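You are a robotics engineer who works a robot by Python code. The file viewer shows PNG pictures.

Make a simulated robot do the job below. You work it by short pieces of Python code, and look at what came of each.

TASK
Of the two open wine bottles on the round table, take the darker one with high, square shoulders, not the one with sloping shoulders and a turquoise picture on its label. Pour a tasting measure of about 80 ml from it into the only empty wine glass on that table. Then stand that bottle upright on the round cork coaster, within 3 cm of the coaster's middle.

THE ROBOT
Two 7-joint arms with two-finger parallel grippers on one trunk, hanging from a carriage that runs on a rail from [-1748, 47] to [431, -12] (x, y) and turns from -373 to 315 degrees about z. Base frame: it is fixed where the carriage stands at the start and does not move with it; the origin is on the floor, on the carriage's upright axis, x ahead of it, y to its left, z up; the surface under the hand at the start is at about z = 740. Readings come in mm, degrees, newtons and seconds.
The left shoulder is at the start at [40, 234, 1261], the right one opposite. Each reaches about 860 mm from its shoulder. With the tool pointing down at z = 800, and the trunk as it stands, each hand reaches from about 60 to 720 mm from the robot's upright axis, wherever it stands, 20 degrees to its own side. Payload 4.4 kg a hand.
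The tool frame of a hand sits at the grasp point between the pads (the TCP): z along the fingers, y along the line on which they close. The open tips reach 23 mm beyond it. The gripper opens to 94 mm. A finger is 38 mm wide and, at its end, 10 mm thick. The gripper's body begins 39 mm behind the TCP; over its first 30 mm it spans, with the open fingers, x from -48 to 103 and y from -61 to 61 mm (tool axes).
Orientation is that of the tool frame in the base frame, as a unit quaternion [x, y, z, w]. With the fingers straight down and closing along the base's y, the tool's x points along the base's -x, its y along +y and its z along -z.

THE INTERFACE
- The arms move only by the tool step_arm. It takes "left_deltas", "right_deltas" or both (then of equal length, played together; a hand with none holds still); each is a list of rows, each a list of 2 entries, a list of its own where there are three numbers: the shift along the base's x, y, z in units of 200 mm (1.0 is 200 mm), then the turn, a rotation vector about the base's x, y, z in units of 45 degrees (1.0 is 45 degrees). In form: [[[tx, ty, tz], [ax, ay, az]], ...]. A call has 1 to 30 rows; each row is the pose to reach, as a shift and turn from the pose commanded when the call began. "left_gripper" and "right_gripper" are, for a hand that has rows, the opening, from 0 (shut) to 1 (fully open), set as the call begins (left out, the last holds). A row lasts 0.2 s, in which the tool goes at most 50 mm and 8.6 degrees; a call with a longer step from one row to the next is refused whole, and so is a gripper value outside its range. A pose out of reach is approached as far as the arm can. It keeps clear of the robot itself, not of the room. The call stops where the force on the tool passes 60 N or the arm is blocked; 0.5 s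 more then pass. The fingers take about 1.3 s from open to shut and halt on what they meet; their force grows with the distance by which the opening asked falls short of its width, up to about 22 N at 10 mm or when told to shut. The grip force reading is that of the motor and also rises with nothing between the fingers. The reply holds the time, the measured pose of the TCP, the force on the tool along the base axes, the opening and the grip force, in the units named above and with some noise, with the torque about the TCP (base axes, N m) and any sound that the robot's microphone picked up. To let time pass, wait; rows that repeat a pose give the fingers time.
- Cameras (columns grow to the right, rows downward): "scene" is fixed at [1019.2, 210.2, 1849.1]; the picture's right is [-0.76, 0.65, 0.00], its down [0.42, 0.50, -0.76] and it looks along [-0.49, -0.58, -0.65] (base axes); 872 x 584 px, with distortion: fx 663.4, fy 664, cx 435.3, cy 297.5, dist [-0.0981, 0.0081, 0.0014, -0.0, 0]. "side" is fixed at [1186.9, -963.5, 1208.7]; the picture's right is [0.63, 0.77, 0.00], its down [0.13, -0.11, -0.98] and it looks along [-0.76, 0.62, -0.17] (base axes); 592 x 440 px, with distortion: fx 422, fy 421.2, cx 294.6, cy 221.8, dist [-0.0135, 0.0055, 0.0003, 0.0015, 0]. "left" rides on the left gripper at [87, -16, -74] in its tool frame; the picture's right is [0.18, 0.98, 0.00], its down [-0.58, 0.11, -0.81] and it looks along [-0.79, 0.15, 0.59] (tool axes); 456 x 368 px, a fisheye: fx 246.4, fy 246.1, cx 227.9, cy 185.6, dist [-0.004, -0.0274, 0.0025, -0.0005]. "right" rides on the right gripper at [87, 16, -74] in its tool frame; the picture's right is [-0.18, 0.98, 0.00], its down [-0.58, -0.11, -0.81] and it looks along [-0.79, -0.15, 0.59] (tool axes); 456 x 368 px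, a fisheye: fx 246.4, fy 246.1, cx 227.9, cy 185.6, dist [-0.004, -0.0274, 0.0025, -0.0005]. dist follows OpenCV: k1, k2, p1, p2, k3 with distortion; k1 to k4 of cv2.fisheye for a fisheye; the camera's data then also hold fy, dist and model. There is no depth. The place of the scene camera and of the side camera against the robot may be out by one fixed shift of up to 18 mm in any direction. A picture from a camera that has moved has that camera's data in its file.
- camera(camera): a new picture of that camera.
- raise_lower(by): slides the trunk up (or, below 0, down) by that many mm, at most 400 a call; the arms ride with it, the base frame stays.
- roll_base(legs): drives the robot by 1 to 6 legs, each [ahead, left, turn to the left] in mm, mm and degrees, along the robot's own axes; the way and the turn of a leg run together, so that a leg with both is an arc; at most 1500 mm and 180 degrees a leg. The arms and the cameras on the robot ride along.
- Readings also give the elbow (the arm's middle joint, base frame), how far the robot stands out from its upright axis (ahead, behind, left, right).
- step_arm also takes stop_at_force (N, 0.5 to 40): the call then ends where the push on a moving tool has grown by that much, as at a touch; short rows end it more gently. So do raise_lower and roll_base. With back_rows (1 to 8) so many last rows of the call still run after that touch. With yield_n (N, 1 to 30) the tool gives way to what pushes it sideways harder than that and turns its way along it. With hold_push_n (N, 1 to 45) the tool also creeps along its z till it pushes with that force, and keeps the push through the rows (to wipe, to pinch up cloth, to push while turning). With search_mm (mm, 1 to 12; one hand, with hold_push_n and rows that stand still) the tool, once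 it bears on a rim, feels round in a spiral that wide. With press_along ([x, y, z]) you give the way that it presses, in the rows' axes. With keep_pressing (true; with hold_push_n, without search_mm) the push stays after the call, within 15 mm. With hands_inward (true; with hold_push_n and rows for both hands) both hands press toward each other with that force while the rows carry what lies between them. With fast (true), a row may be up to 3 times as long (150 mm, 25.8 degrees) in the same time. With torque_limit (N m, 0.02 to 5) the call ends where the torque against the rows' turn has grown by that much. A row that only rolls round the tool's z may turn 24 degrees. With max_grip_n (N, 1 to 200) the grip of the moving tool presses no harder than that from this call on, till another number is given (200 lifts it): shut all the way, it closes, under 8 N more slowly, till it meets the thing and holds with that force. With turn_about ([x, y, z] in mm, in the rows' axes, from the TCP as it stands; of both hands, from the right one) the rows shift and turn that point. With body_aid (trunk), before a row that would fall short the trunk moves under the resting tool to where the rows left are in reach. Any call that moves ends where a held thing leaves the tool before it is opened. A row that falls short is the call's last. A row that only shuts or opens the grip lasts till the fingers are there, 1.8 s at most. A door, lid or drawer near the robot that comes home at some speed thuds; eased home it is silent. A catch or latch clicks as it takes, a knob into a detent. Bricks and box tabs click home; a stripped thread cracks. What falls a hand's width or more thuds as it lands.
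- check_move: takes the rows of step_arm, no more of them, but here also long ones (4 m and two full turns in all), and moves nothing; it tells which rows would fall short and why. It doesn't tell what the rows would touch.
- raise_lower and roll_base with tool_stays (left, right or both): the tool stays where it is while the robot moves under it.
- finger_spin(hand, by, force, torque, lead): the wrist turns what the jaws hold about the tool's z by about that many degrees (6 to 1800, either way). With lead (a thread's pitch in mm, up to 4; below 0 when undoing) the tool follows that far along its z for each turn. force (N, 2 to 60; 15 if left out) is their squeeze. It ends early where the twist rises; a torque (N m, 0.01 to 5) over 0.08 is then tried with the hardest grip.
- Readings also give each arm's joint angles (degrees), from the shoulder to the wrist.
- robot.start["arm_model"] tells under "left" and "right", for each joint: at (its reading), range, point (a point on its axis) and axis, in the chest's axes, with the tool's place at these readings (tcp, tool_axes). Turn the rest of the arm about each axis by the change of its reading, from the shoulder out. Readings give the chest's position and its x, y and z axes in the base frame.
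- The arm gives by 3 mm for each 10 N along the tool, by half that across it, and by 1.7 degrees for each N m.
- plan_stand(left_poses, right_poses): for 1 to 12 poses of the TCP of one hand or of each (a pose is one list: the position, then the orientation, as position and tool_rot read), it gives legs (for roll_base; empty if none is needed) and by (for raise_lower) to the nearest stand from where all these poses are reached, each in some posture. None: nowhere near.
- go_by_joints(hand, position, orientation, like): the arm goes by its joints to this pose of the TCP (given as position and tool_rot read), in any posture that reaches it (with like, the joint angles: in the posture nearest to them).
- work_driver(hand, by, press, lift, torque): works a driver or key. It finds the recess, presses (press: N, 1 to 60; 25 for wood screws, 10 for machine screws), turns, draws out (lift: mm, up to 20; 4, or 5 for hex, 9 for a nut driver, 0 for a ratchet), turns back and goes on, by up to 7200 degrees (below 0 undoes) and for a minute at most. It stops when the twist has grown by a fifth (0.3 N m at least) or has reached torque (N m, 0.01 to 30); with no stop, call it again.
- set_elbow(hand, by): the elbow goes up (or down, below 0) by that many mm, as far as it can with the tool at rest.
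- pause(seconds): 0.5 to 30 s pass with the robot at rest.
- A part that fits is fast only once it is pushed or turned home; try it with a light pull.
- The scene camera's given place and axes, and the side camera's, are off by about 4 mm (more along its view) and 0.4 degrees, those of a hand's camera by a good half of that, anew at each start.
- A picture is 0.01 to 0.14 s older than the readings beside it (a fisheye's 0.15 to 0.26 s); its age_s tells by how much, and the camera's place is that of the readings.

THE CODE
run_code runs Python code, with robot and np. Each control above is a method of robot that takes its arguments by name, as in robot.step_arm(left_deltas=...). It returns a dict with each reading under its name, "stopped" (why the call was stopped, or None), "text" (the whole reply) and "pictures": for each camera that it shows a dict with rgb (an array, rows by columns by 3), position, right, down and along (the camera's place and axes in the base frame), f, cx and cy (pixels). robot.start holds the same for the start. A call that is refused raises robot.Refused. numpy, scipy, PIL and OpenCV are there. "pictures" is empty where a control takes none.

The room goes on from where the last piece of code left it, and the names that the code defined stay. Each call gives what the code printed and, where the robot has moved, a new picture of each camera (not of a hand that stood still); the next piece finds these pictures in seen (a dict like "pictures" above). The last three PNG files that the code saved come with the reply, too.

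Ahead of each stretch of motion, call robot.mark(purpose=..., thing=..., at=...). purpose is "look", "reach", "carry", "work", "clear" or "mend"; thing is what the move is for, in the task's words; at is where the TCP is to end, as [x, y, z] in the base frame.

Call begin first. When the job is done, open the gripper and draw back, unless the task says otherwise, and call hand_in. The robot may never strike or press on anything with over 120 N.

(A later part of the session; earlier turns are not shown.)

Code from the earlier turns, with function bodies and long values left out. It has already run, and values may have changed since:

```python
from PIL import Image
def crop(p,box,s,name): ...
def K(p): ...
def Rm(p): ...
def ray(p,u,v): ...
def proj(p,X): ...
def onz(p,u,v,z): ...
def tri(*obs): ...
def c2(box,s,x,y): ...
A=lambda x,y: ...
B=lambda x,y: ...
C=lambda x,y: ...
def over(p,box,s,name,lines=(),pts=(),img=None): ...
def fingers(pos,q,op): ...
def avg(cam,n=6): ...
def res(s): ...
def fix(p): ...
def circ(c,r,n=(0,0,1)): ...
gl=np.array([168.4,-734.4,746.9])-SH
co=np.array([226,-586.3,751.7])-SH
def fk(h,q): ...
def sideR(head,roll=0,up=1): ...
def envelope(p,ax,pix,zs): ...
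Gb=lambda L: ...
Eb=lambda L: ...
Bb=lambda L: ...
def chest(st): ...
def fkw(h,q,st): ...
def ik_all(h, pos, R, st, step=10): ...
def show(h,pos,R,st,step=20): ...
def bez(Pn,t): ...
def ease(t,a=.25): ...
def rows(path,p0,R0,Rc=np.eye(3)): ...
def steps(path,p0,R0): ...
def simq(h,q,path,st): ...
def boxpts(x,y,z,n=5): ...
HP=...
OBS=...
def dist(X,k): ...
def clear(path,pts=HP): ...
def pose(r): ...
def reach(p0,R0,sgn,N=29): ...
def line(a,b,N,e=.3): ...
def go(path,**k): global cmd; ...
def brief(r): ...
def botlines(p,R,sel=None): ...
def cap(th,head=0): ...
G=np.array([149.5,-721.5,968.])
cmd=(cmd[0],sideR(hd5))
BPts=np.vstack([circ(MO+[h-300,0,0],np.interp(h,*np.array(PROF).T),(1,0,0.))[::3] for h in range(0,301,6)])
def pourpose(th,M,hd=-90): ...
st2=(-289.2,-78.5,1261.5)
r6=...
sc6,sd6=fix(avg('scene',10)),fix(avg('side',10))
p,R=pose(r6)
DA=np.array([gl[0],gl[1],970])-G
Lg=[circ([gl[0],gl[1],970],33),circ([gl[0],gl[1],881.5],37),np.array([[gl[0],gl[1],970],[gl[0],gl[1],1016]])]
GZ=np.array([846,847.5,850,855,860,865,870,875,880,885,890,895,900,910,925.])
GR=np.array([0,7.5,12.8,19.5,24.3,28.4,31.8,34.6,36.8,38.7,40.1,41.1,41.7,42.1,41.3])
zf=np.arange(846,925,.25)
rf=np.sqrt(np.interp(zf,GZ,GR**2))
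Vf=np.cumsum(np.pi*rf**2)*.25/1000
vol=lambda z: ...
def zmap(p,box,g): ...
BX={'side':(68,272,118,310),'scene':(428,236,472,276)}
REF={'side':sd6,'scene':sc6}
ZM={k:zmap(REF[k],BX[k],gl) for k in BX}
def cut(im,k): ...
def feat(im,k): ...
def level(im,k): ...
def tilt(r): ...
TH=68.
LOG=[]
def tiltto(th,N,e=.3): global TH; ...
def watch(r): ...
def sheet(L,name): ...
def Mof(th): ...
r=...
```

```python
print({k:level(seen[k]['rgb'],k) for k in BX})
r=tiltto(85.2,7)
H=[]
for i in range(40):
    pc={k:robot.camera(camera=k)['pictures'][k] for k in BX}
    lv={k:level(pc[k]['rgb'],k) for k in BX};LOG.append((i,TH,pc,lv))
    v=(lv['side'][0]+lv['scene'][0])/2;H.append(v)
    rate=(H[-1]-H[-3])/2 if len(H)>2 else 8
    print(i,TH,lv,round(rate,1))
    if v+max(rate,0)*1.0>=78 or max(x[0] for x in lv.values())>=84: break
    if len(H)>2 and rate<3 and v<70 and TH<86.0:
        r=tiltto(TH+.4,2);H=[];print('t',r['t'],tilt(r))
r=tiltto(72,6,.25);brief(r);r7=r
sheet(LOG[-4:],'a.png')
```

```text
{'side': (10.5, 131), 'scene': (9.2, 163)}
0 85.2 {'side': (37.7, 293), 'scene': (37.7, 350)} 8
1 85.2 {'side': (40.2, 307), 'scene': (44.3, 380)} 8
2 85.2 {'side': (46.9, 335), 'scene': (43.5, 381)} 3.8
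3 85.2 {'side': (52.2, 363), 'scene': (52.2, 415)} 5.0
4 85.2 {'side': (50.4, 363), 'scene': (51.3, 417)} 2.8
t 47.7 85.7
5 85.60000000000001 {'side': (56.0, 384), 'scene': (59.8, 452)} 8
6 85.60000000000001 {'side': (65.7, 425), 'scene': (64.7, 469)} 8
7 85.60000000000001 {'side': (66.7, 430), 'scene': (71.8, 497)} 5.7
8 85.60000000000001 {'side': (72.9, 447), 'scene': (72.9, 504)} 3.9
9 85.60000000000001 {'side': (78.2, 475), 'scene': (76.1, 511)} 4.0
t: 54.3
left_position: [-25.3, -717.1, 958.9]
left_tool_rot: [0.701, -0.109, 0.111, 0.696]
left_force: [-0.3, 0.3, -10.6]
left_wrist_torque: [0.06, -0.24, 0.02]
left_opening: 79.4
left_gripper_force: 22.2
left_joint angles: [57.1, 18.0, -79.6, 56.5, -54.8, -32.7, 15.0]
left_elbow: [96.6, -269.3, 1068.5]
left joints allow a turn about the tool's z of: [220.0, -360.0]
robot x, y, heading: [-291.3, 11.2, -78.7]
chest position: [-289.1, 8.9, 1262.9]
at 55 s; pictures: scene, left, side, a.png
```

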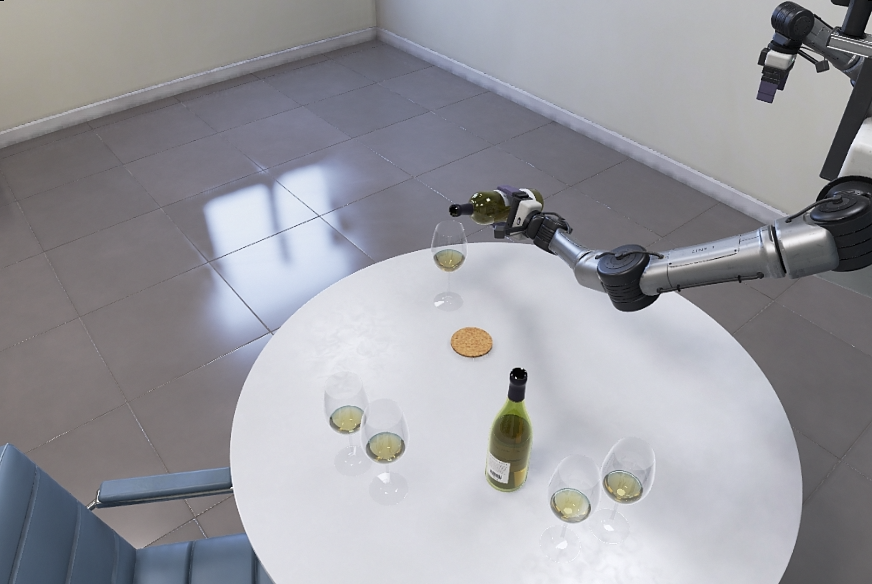

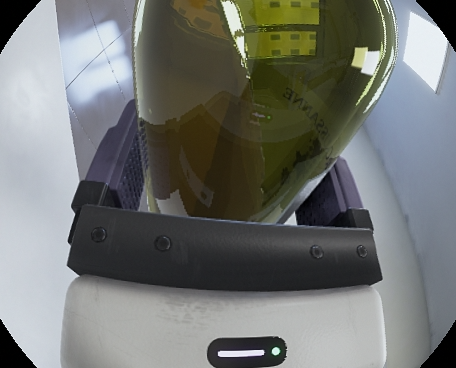

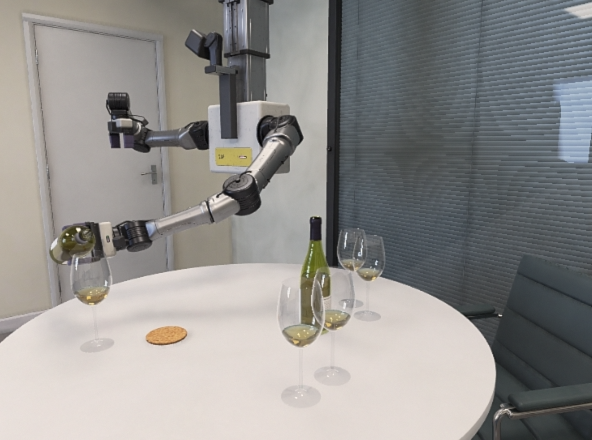

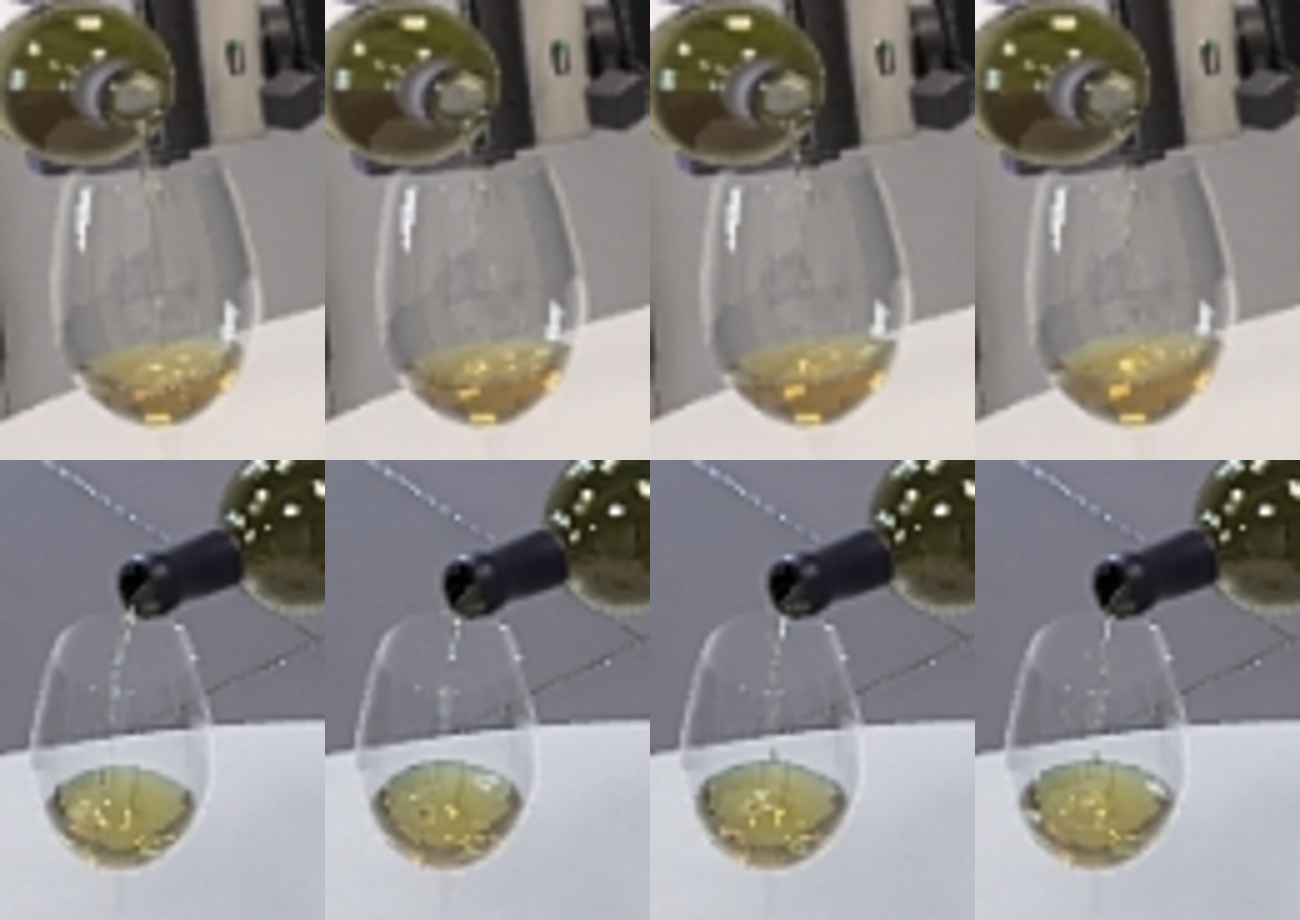

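```python
sc7,sd7=fix(avg('scene',8)),fix(avg('side',8))
print(level(sd7['rgb'],'side'),level(sc7['rgb'],'scene'))
Lg=[circ([gl[0],gl[1],880.9],37.1)]
over(sd7,(64,265,122,312),16,'a.png',Lg)
over(sc7,(424,232,476,278),16,'b.png',Lg)
d=np.abs(sd7['rgb'].astype(float)-sd6['rgb']).max(2)
over(sd7,(64,265,122,312),16,'c.png',[circ([gl[0],gl[1],z],np.interp(z,zf,rf)) for z in(847,850,855,860,870,880.9)],img=np.repeat((d*2).clip(0,255).astype(np.uint8)[...,None],3,2))
```

```text
(73.9, 450) (81.5, 530)
at 56 s; pictures: a.png, b.png, c.png
```

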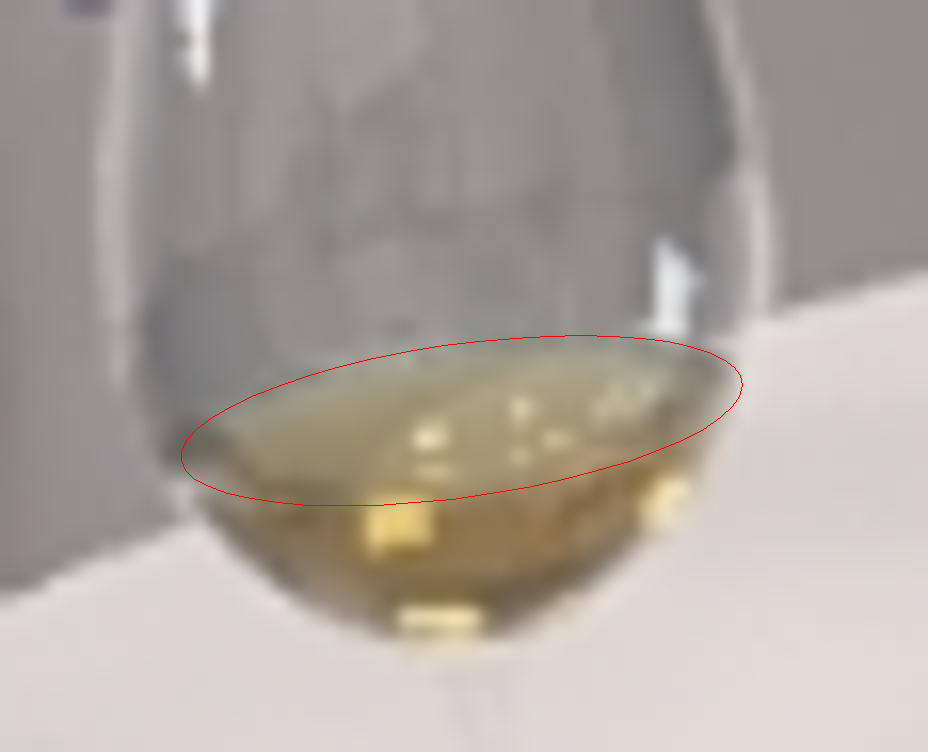

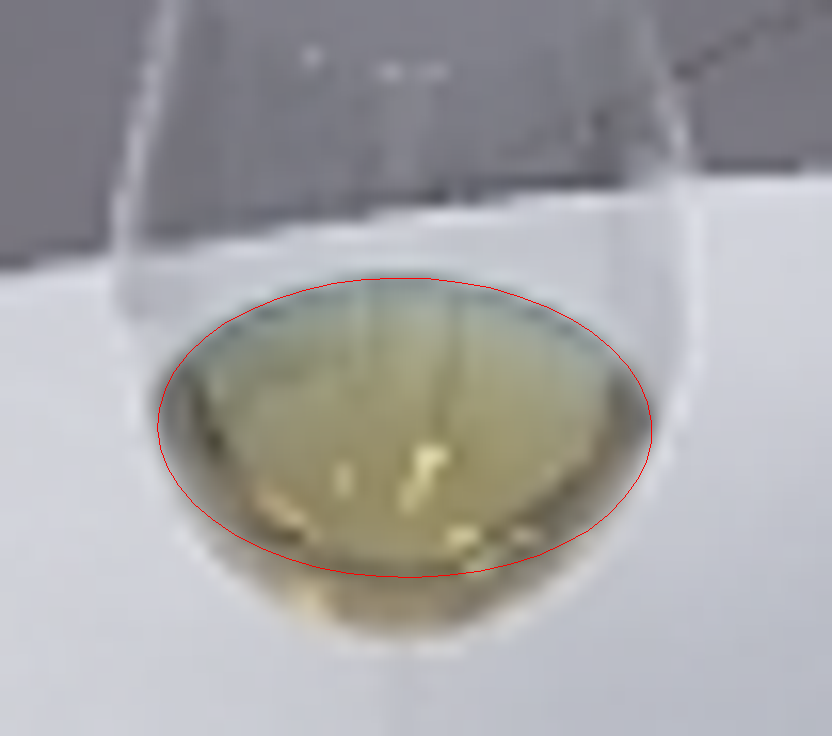

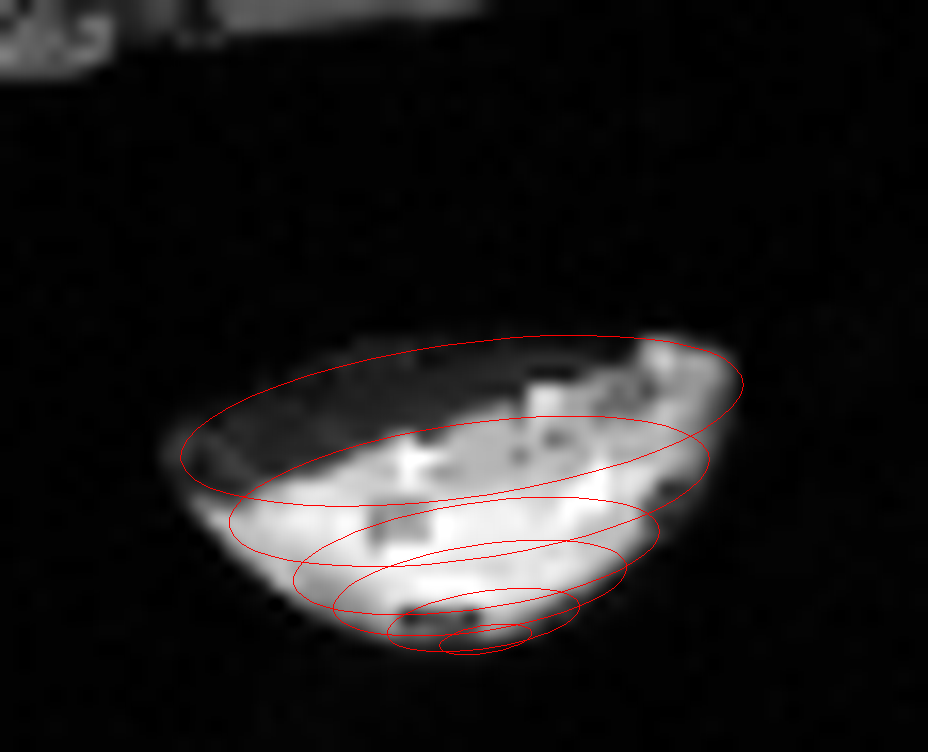

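```python
CO=np.array([208.5,-573.,747]);HC=-75;Rc_=sideR(HC);fc=Rc_.apply([0,0,1])
above=np.array([*(CO-6.5*fc)[:2],888.]);N=22;path=[]
for i in range(1,N+1):
    s=float(ease(i/N,.35));s2=float(ease(i/16,.35))
    path.append((bez([cmd[0],[-45,-680,990],[70,-530,990],above+[0,0,70],above],s),sideR(-90+(HC+90)*s,-72*(1-s2))))
cl=clear(path,np.r_[HP,BPts]);print(steps(path,*cmd),cl,[clear([x],np.r_[HP,BPts])['gl'] for x in path],min((R.apply(BPts)+p)[:,2].min() for p,R in path))
for q,e,pts in simq('left',r7['left_joint angles'],path,st2)[::3]: print(q.round(),round(e,1),pts[3].round(),{k:round(dist(pts[3:4],k)) for k in('g4','ob')})
t=robot.check_move(left_deltas=rows(path,*cmd))['text'];print(t)
if t.startswith('every') and cl['gl']>=16:
    robot.mark(purpose="carry",thing="darker wine bottle, onto the round cork coaster",at=[*above[:2].tolist(),874])
    r=go(path);brief(r);r8=r
```

```text
(np.float64(29.4), np.float64(7.0)) {'bot': 498, 'ob': 194, 'g1': 317, 'g2': 327, 'g3': 319, 'g4': 295, 'gl': 19} [19, 26, 36, 46, 52, 58, 62, 57, 59, 63, 62, 60, 62, 65, 69, 73, 74, 75, 74, 73, 73, 73] 760.0
[ 57.  18. -80.  57. -55. -33.  14.] 0.0 [  98. -270. 1067.] {'g4': 303, 'ob': 297}
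[ 58.  21. -83.  63. -49. -37.   1.] 0.0 [ 113. -266. 1074.] {'g4': 292, 'ob': 282}
[ 60.  29. -89.  76. -42. -46. -21.] 0.0 [ 156. -248. 1092.] {'g4': 259, 'ob': 242}
[ 62.  40. -95.  88. -41. -53. -39.] 0.0 [ 213. -208. 1115.] {'g4': 216, 'ob': 201}
[  63.   47. -100.   89.  -45.  -53.  -47.] 0.0 [ 247. -172. 1130.] {'g4': 195, 'ob': 190}
[  61.   48. -102.   81.  -50.  -52.  -43.] 0.0 [ 249. -163. 1123.] {'g4': 184, 'ob': 189}
[  58.   46. -102.   73.  -53.  -52.  -38.] 0.0 [ 238. -169. 1108.] {'g4': 179, 'ob': 189}
[  57.   45. -102.   71.  -54.  -52.  -37.] 0.0 [ 232. -172. 1101.] {'g4': 178, 'ob': 190}
every row is in reach
t: 60.8
left_position: [206.2, -567.5, 887.7]
left_tool_rot: [0.562, -0.428, 0.562, 0.429]
left_force: [1.0, -0.2, -10.6]
left_wrist_torque: [0.05, 0.04, 0.01]
left_opening: 79.4
left_gripper_force: 22.2
left_joint angles: [57.2, 44.2, -101.0, 70.9, -53.4, -52.4, -37.1]
left_elbow: [232.3, -172.4, 1100.9]
left joints allow a turn about the tool's z of: [150.0, -230.0]
robot x, y, heading: [-291.3, 11.2, -78.7]
chest position: [-289.3, 8.8, 1262.9]
at 61 s; pictures: scene, left, side
```

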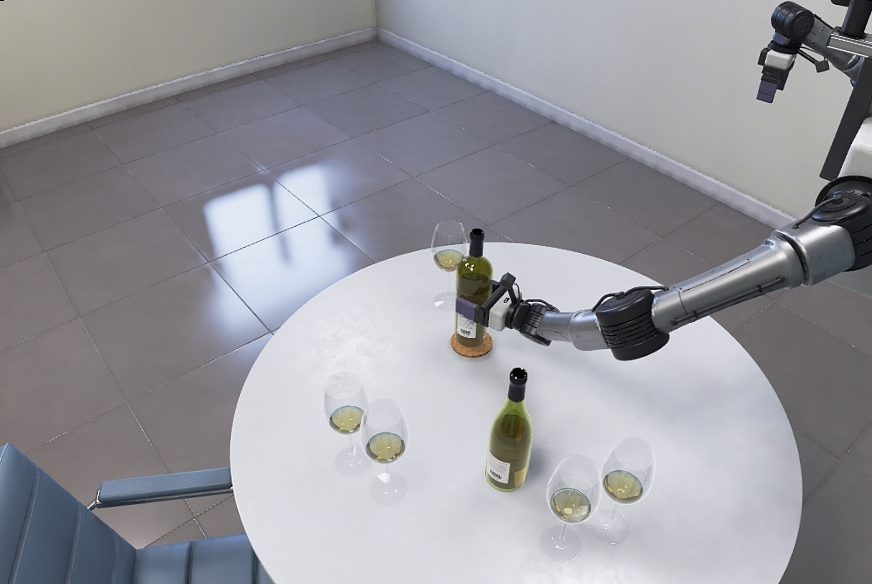

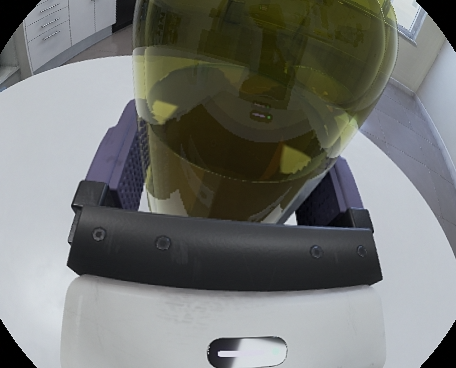

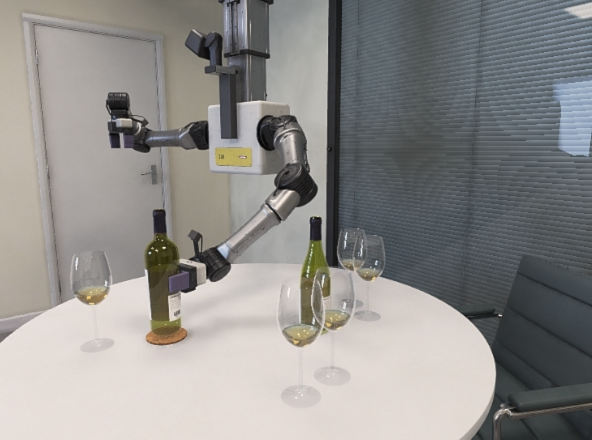

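```python
robot.mark(purpose="carry",thing="darker wine bottle, onto the round cork coaster",at=[*above[:2].tolist(),874])
path=[(above-[0,0,d],Rc_) for d in(3,6,8.5,10.5,12,13.5,15,16.5,18,19.5)]
r=go(path,stop_at_force=6);brief(r);r9=r
a,b=fix(avg('scene',3)),fix(avg('side',3))
crop(a,(430,215,530,370),6,'a.png');crop(b,(125,200,225,355),6,'b.png')
```

```text
t: 63.2
left_position: [207.0, -566.7, 874.5]
left_tool_rot: [0.562, -0.426, 0.562, 0.432]
left_force: [0.1, 0.0, -7.8]
left_wrist_torque: [-0.08, 0.04, 0.03]
left_opening: 79.4
left_gripper_force: 21.8
left_joint angles: [55.7, 42.8, -100.9, 68.1, -55.2, -52.6, -34.7]
left_elbow: [225.4, -176.0, 1092.6]
left joints allow a turn about the tool's z of: [150.0, -220.0]
robot x, y, heading: [-291.3, 11.2, -78.7]
chest position: [-289.0, 8.8, 1260.8]
stopped in row 10 (left hand): the force on the tool changed by as much as was asked; the commanded pose now lies on the row's line, as far along as the tool got
at 63 s; pictures: scene, left, side, a.png, b.png
```

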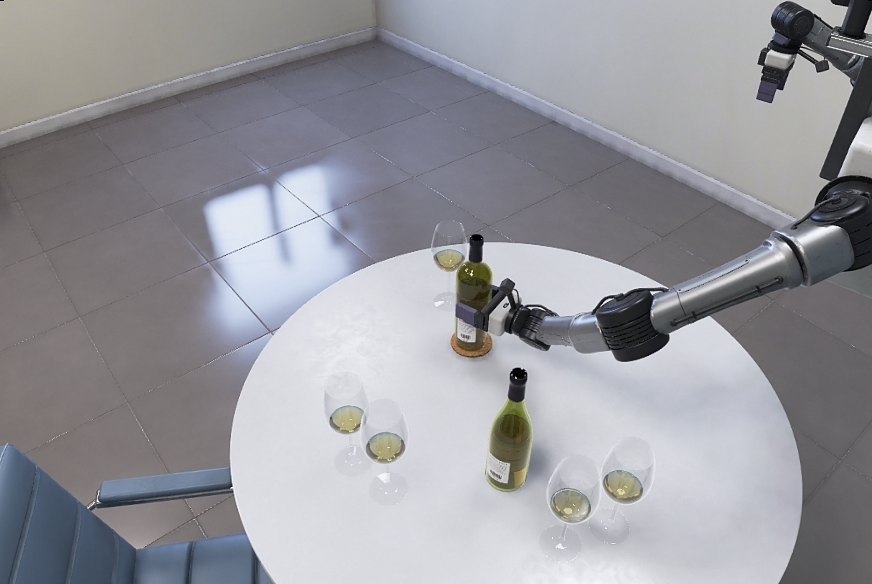

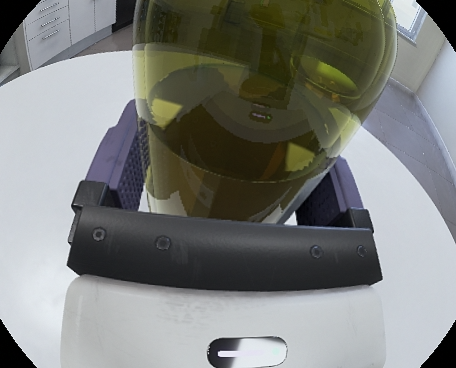

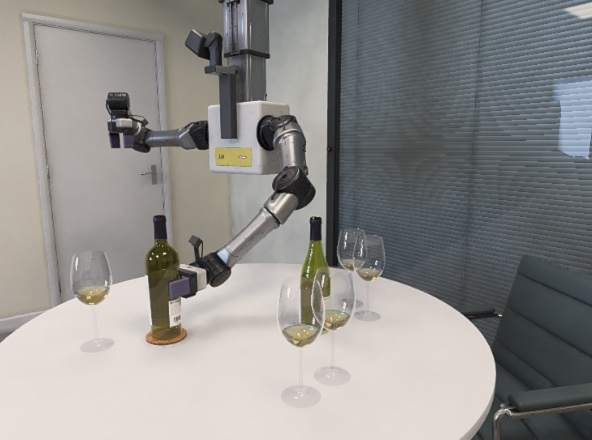

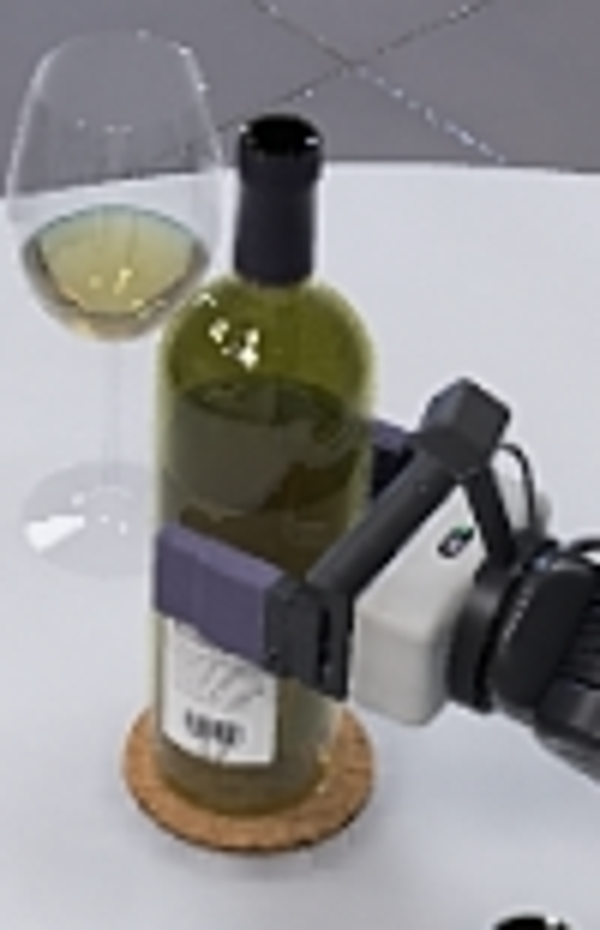

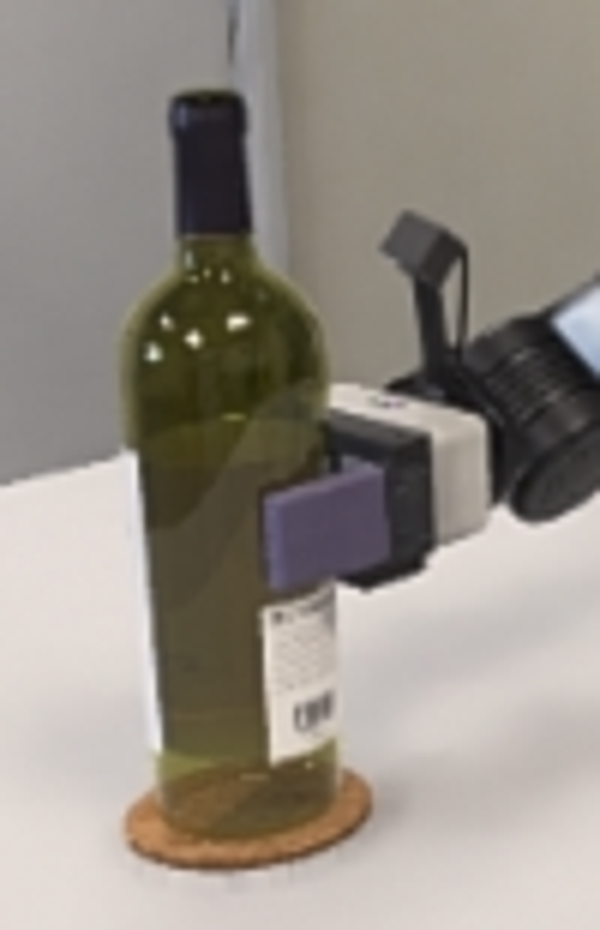

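```python
cmd=(cmd[0],Rc_);p=cmd[0]
endp=p-130*fc+[-30,0,100];N=10
path=[(bez([p,p-70*fc,p-120*fc+[0,0,20],endp],float(ease(i/N,.35))),Rc_) for i in range(1,N+1)]
OBS['bot']=[(CO,41,970),(CO,16,1050)];cl=clear(path);print(cl,steps(path,*cmd))
sq=simq('left',r9['left_joint angles'],path,st2);de=min(dist(pts[3:5],k) for q,e,pts in sq for k in('g3','g4','ob'));print(de,sq[-1][2][3])
t=robot.check_move(left_deltas=rows(path,*cmd))['text'];print(t)
if t.startswith('every') and de>130 and cl['bot']>=4:
    robot.mark(purpose="clear",thing="darker wine bottle on the cork coaster",at=endp.tolist())
    r=go([cmd],left_gripper=1);print(r['left_opening'],r['left_force'],r['stopped'])
    if r['left_opening']>91:
        r=go(path);brief(r);r10=r
```

```text
{'bot': 6, 'ob': 187, 'g1': 317, 'g2': 327, 'g3': 282, 'g4': 229, 'gl': 77} (np.float64(28.0), np.float64(0.0))
137.41283086887768 [ 292.6522697   -84.12064377 1148.00079119]
every row is in reach
94.0 [-0.1, -0.3, 0.1] None
t: 66.9
left_position: [142.9, -439.8, 973.9]
left_tool_rot: [0.563, -0.428, 0.562, 0.429]
left_force: [-1.0, -0.9, -0.4]
left_wrist_torque: [0.03, -0.01, -0.05]
left_opening: 94.0
left_gripper_force: 0.1
left_joint angles: [55.8, 62.1, -99.6, 112.5, -46.3, -67.7, -58.7]
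left_elbow: [291.1, -83.7, 1140.7]
left joints allow a turn about the tool's z of: [130.0, -360.0]
robot x, y, heading: [-291.3, 11.2, -78.7]
chest position: [-288.8, 7.5, 1262.9]
at 67 s; pictures: scene, left, side
```

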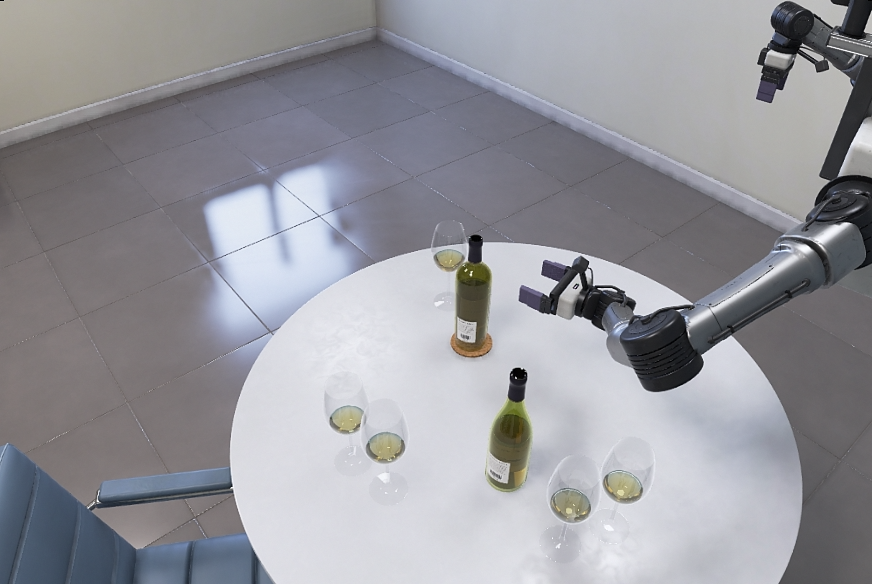

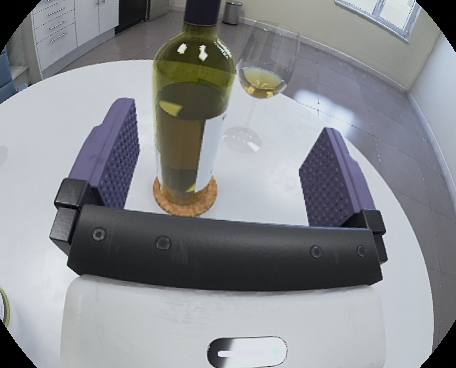

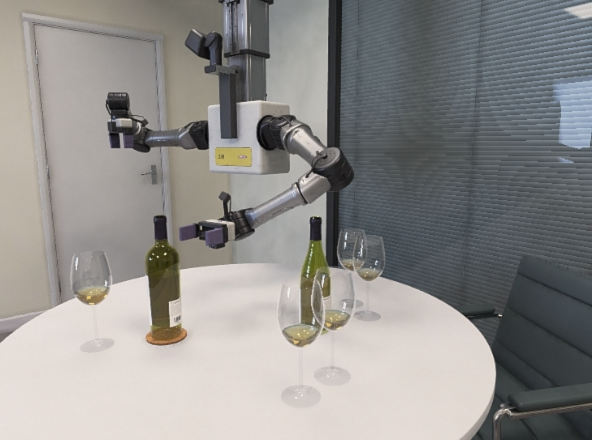

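```python
a,b,l=fix(avg('scene',5)),fix(avg('side',5)),avg('left',5)
m,e=tri((a,475.8,238),(b,159.2,216.3));print(m,e,'offset',np.hypot(*(m-co)[:2]))
Lv=[circ([m[0],m[1],m[2]-300+178-dz],36) for dz in(0,19.3)]
over(b,(125,205,205,355),7,'a.png',Lv)
crop(l,(135,0,320,230),5,'b.png')
crop(a,(400,205,530,375),6,'c.png')
```

```text
[ 213.1 -574.  1047.5] [np.float64(0.7), np.float64(0.7)] offset 1.6176589648703639
at 67 s; pictures: a.png, b.png, c.png
```

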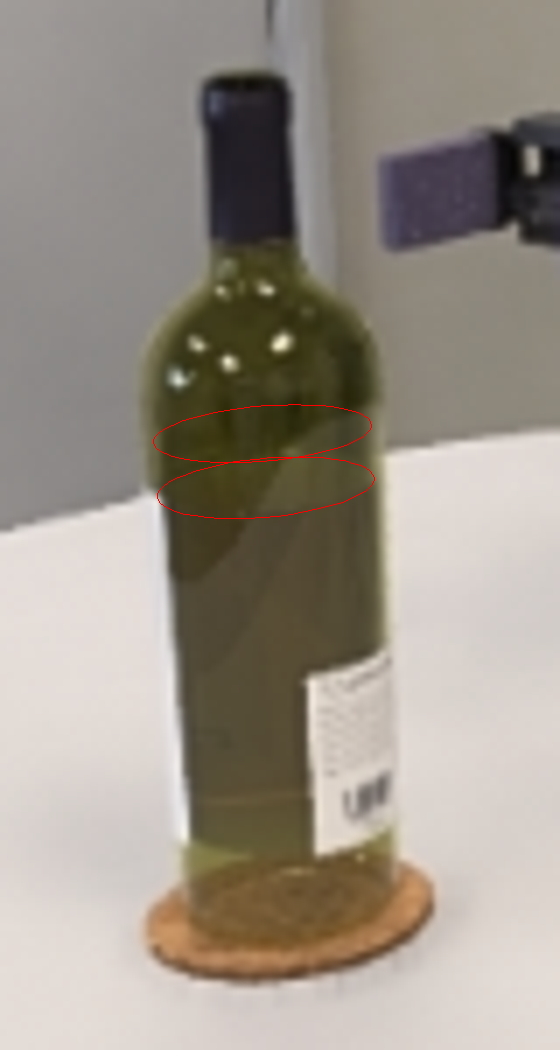

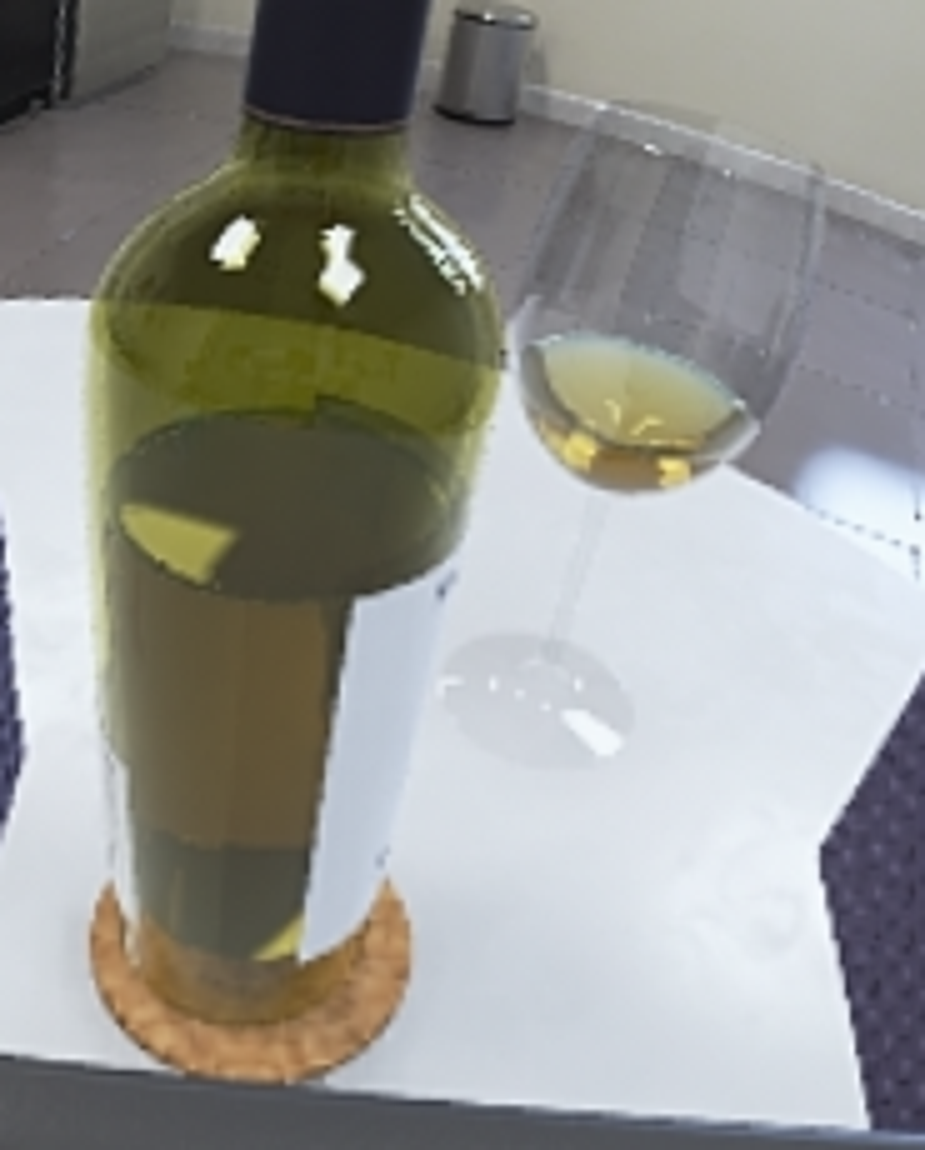

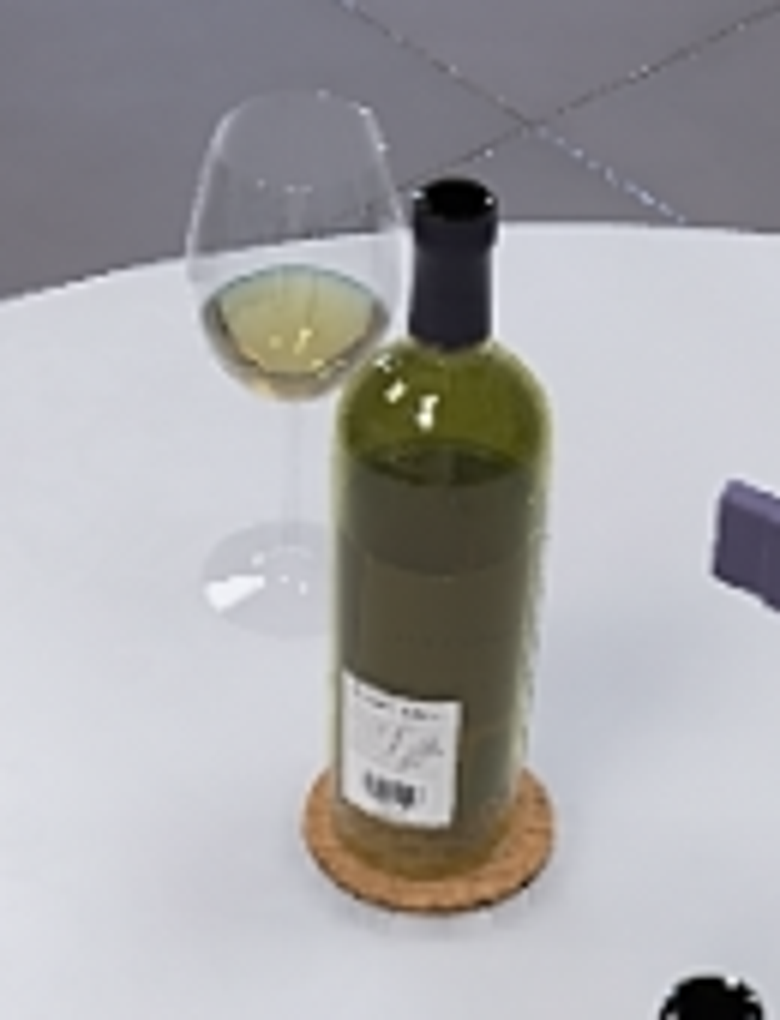

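Request:
hand_in()

```text
Handed in.
```

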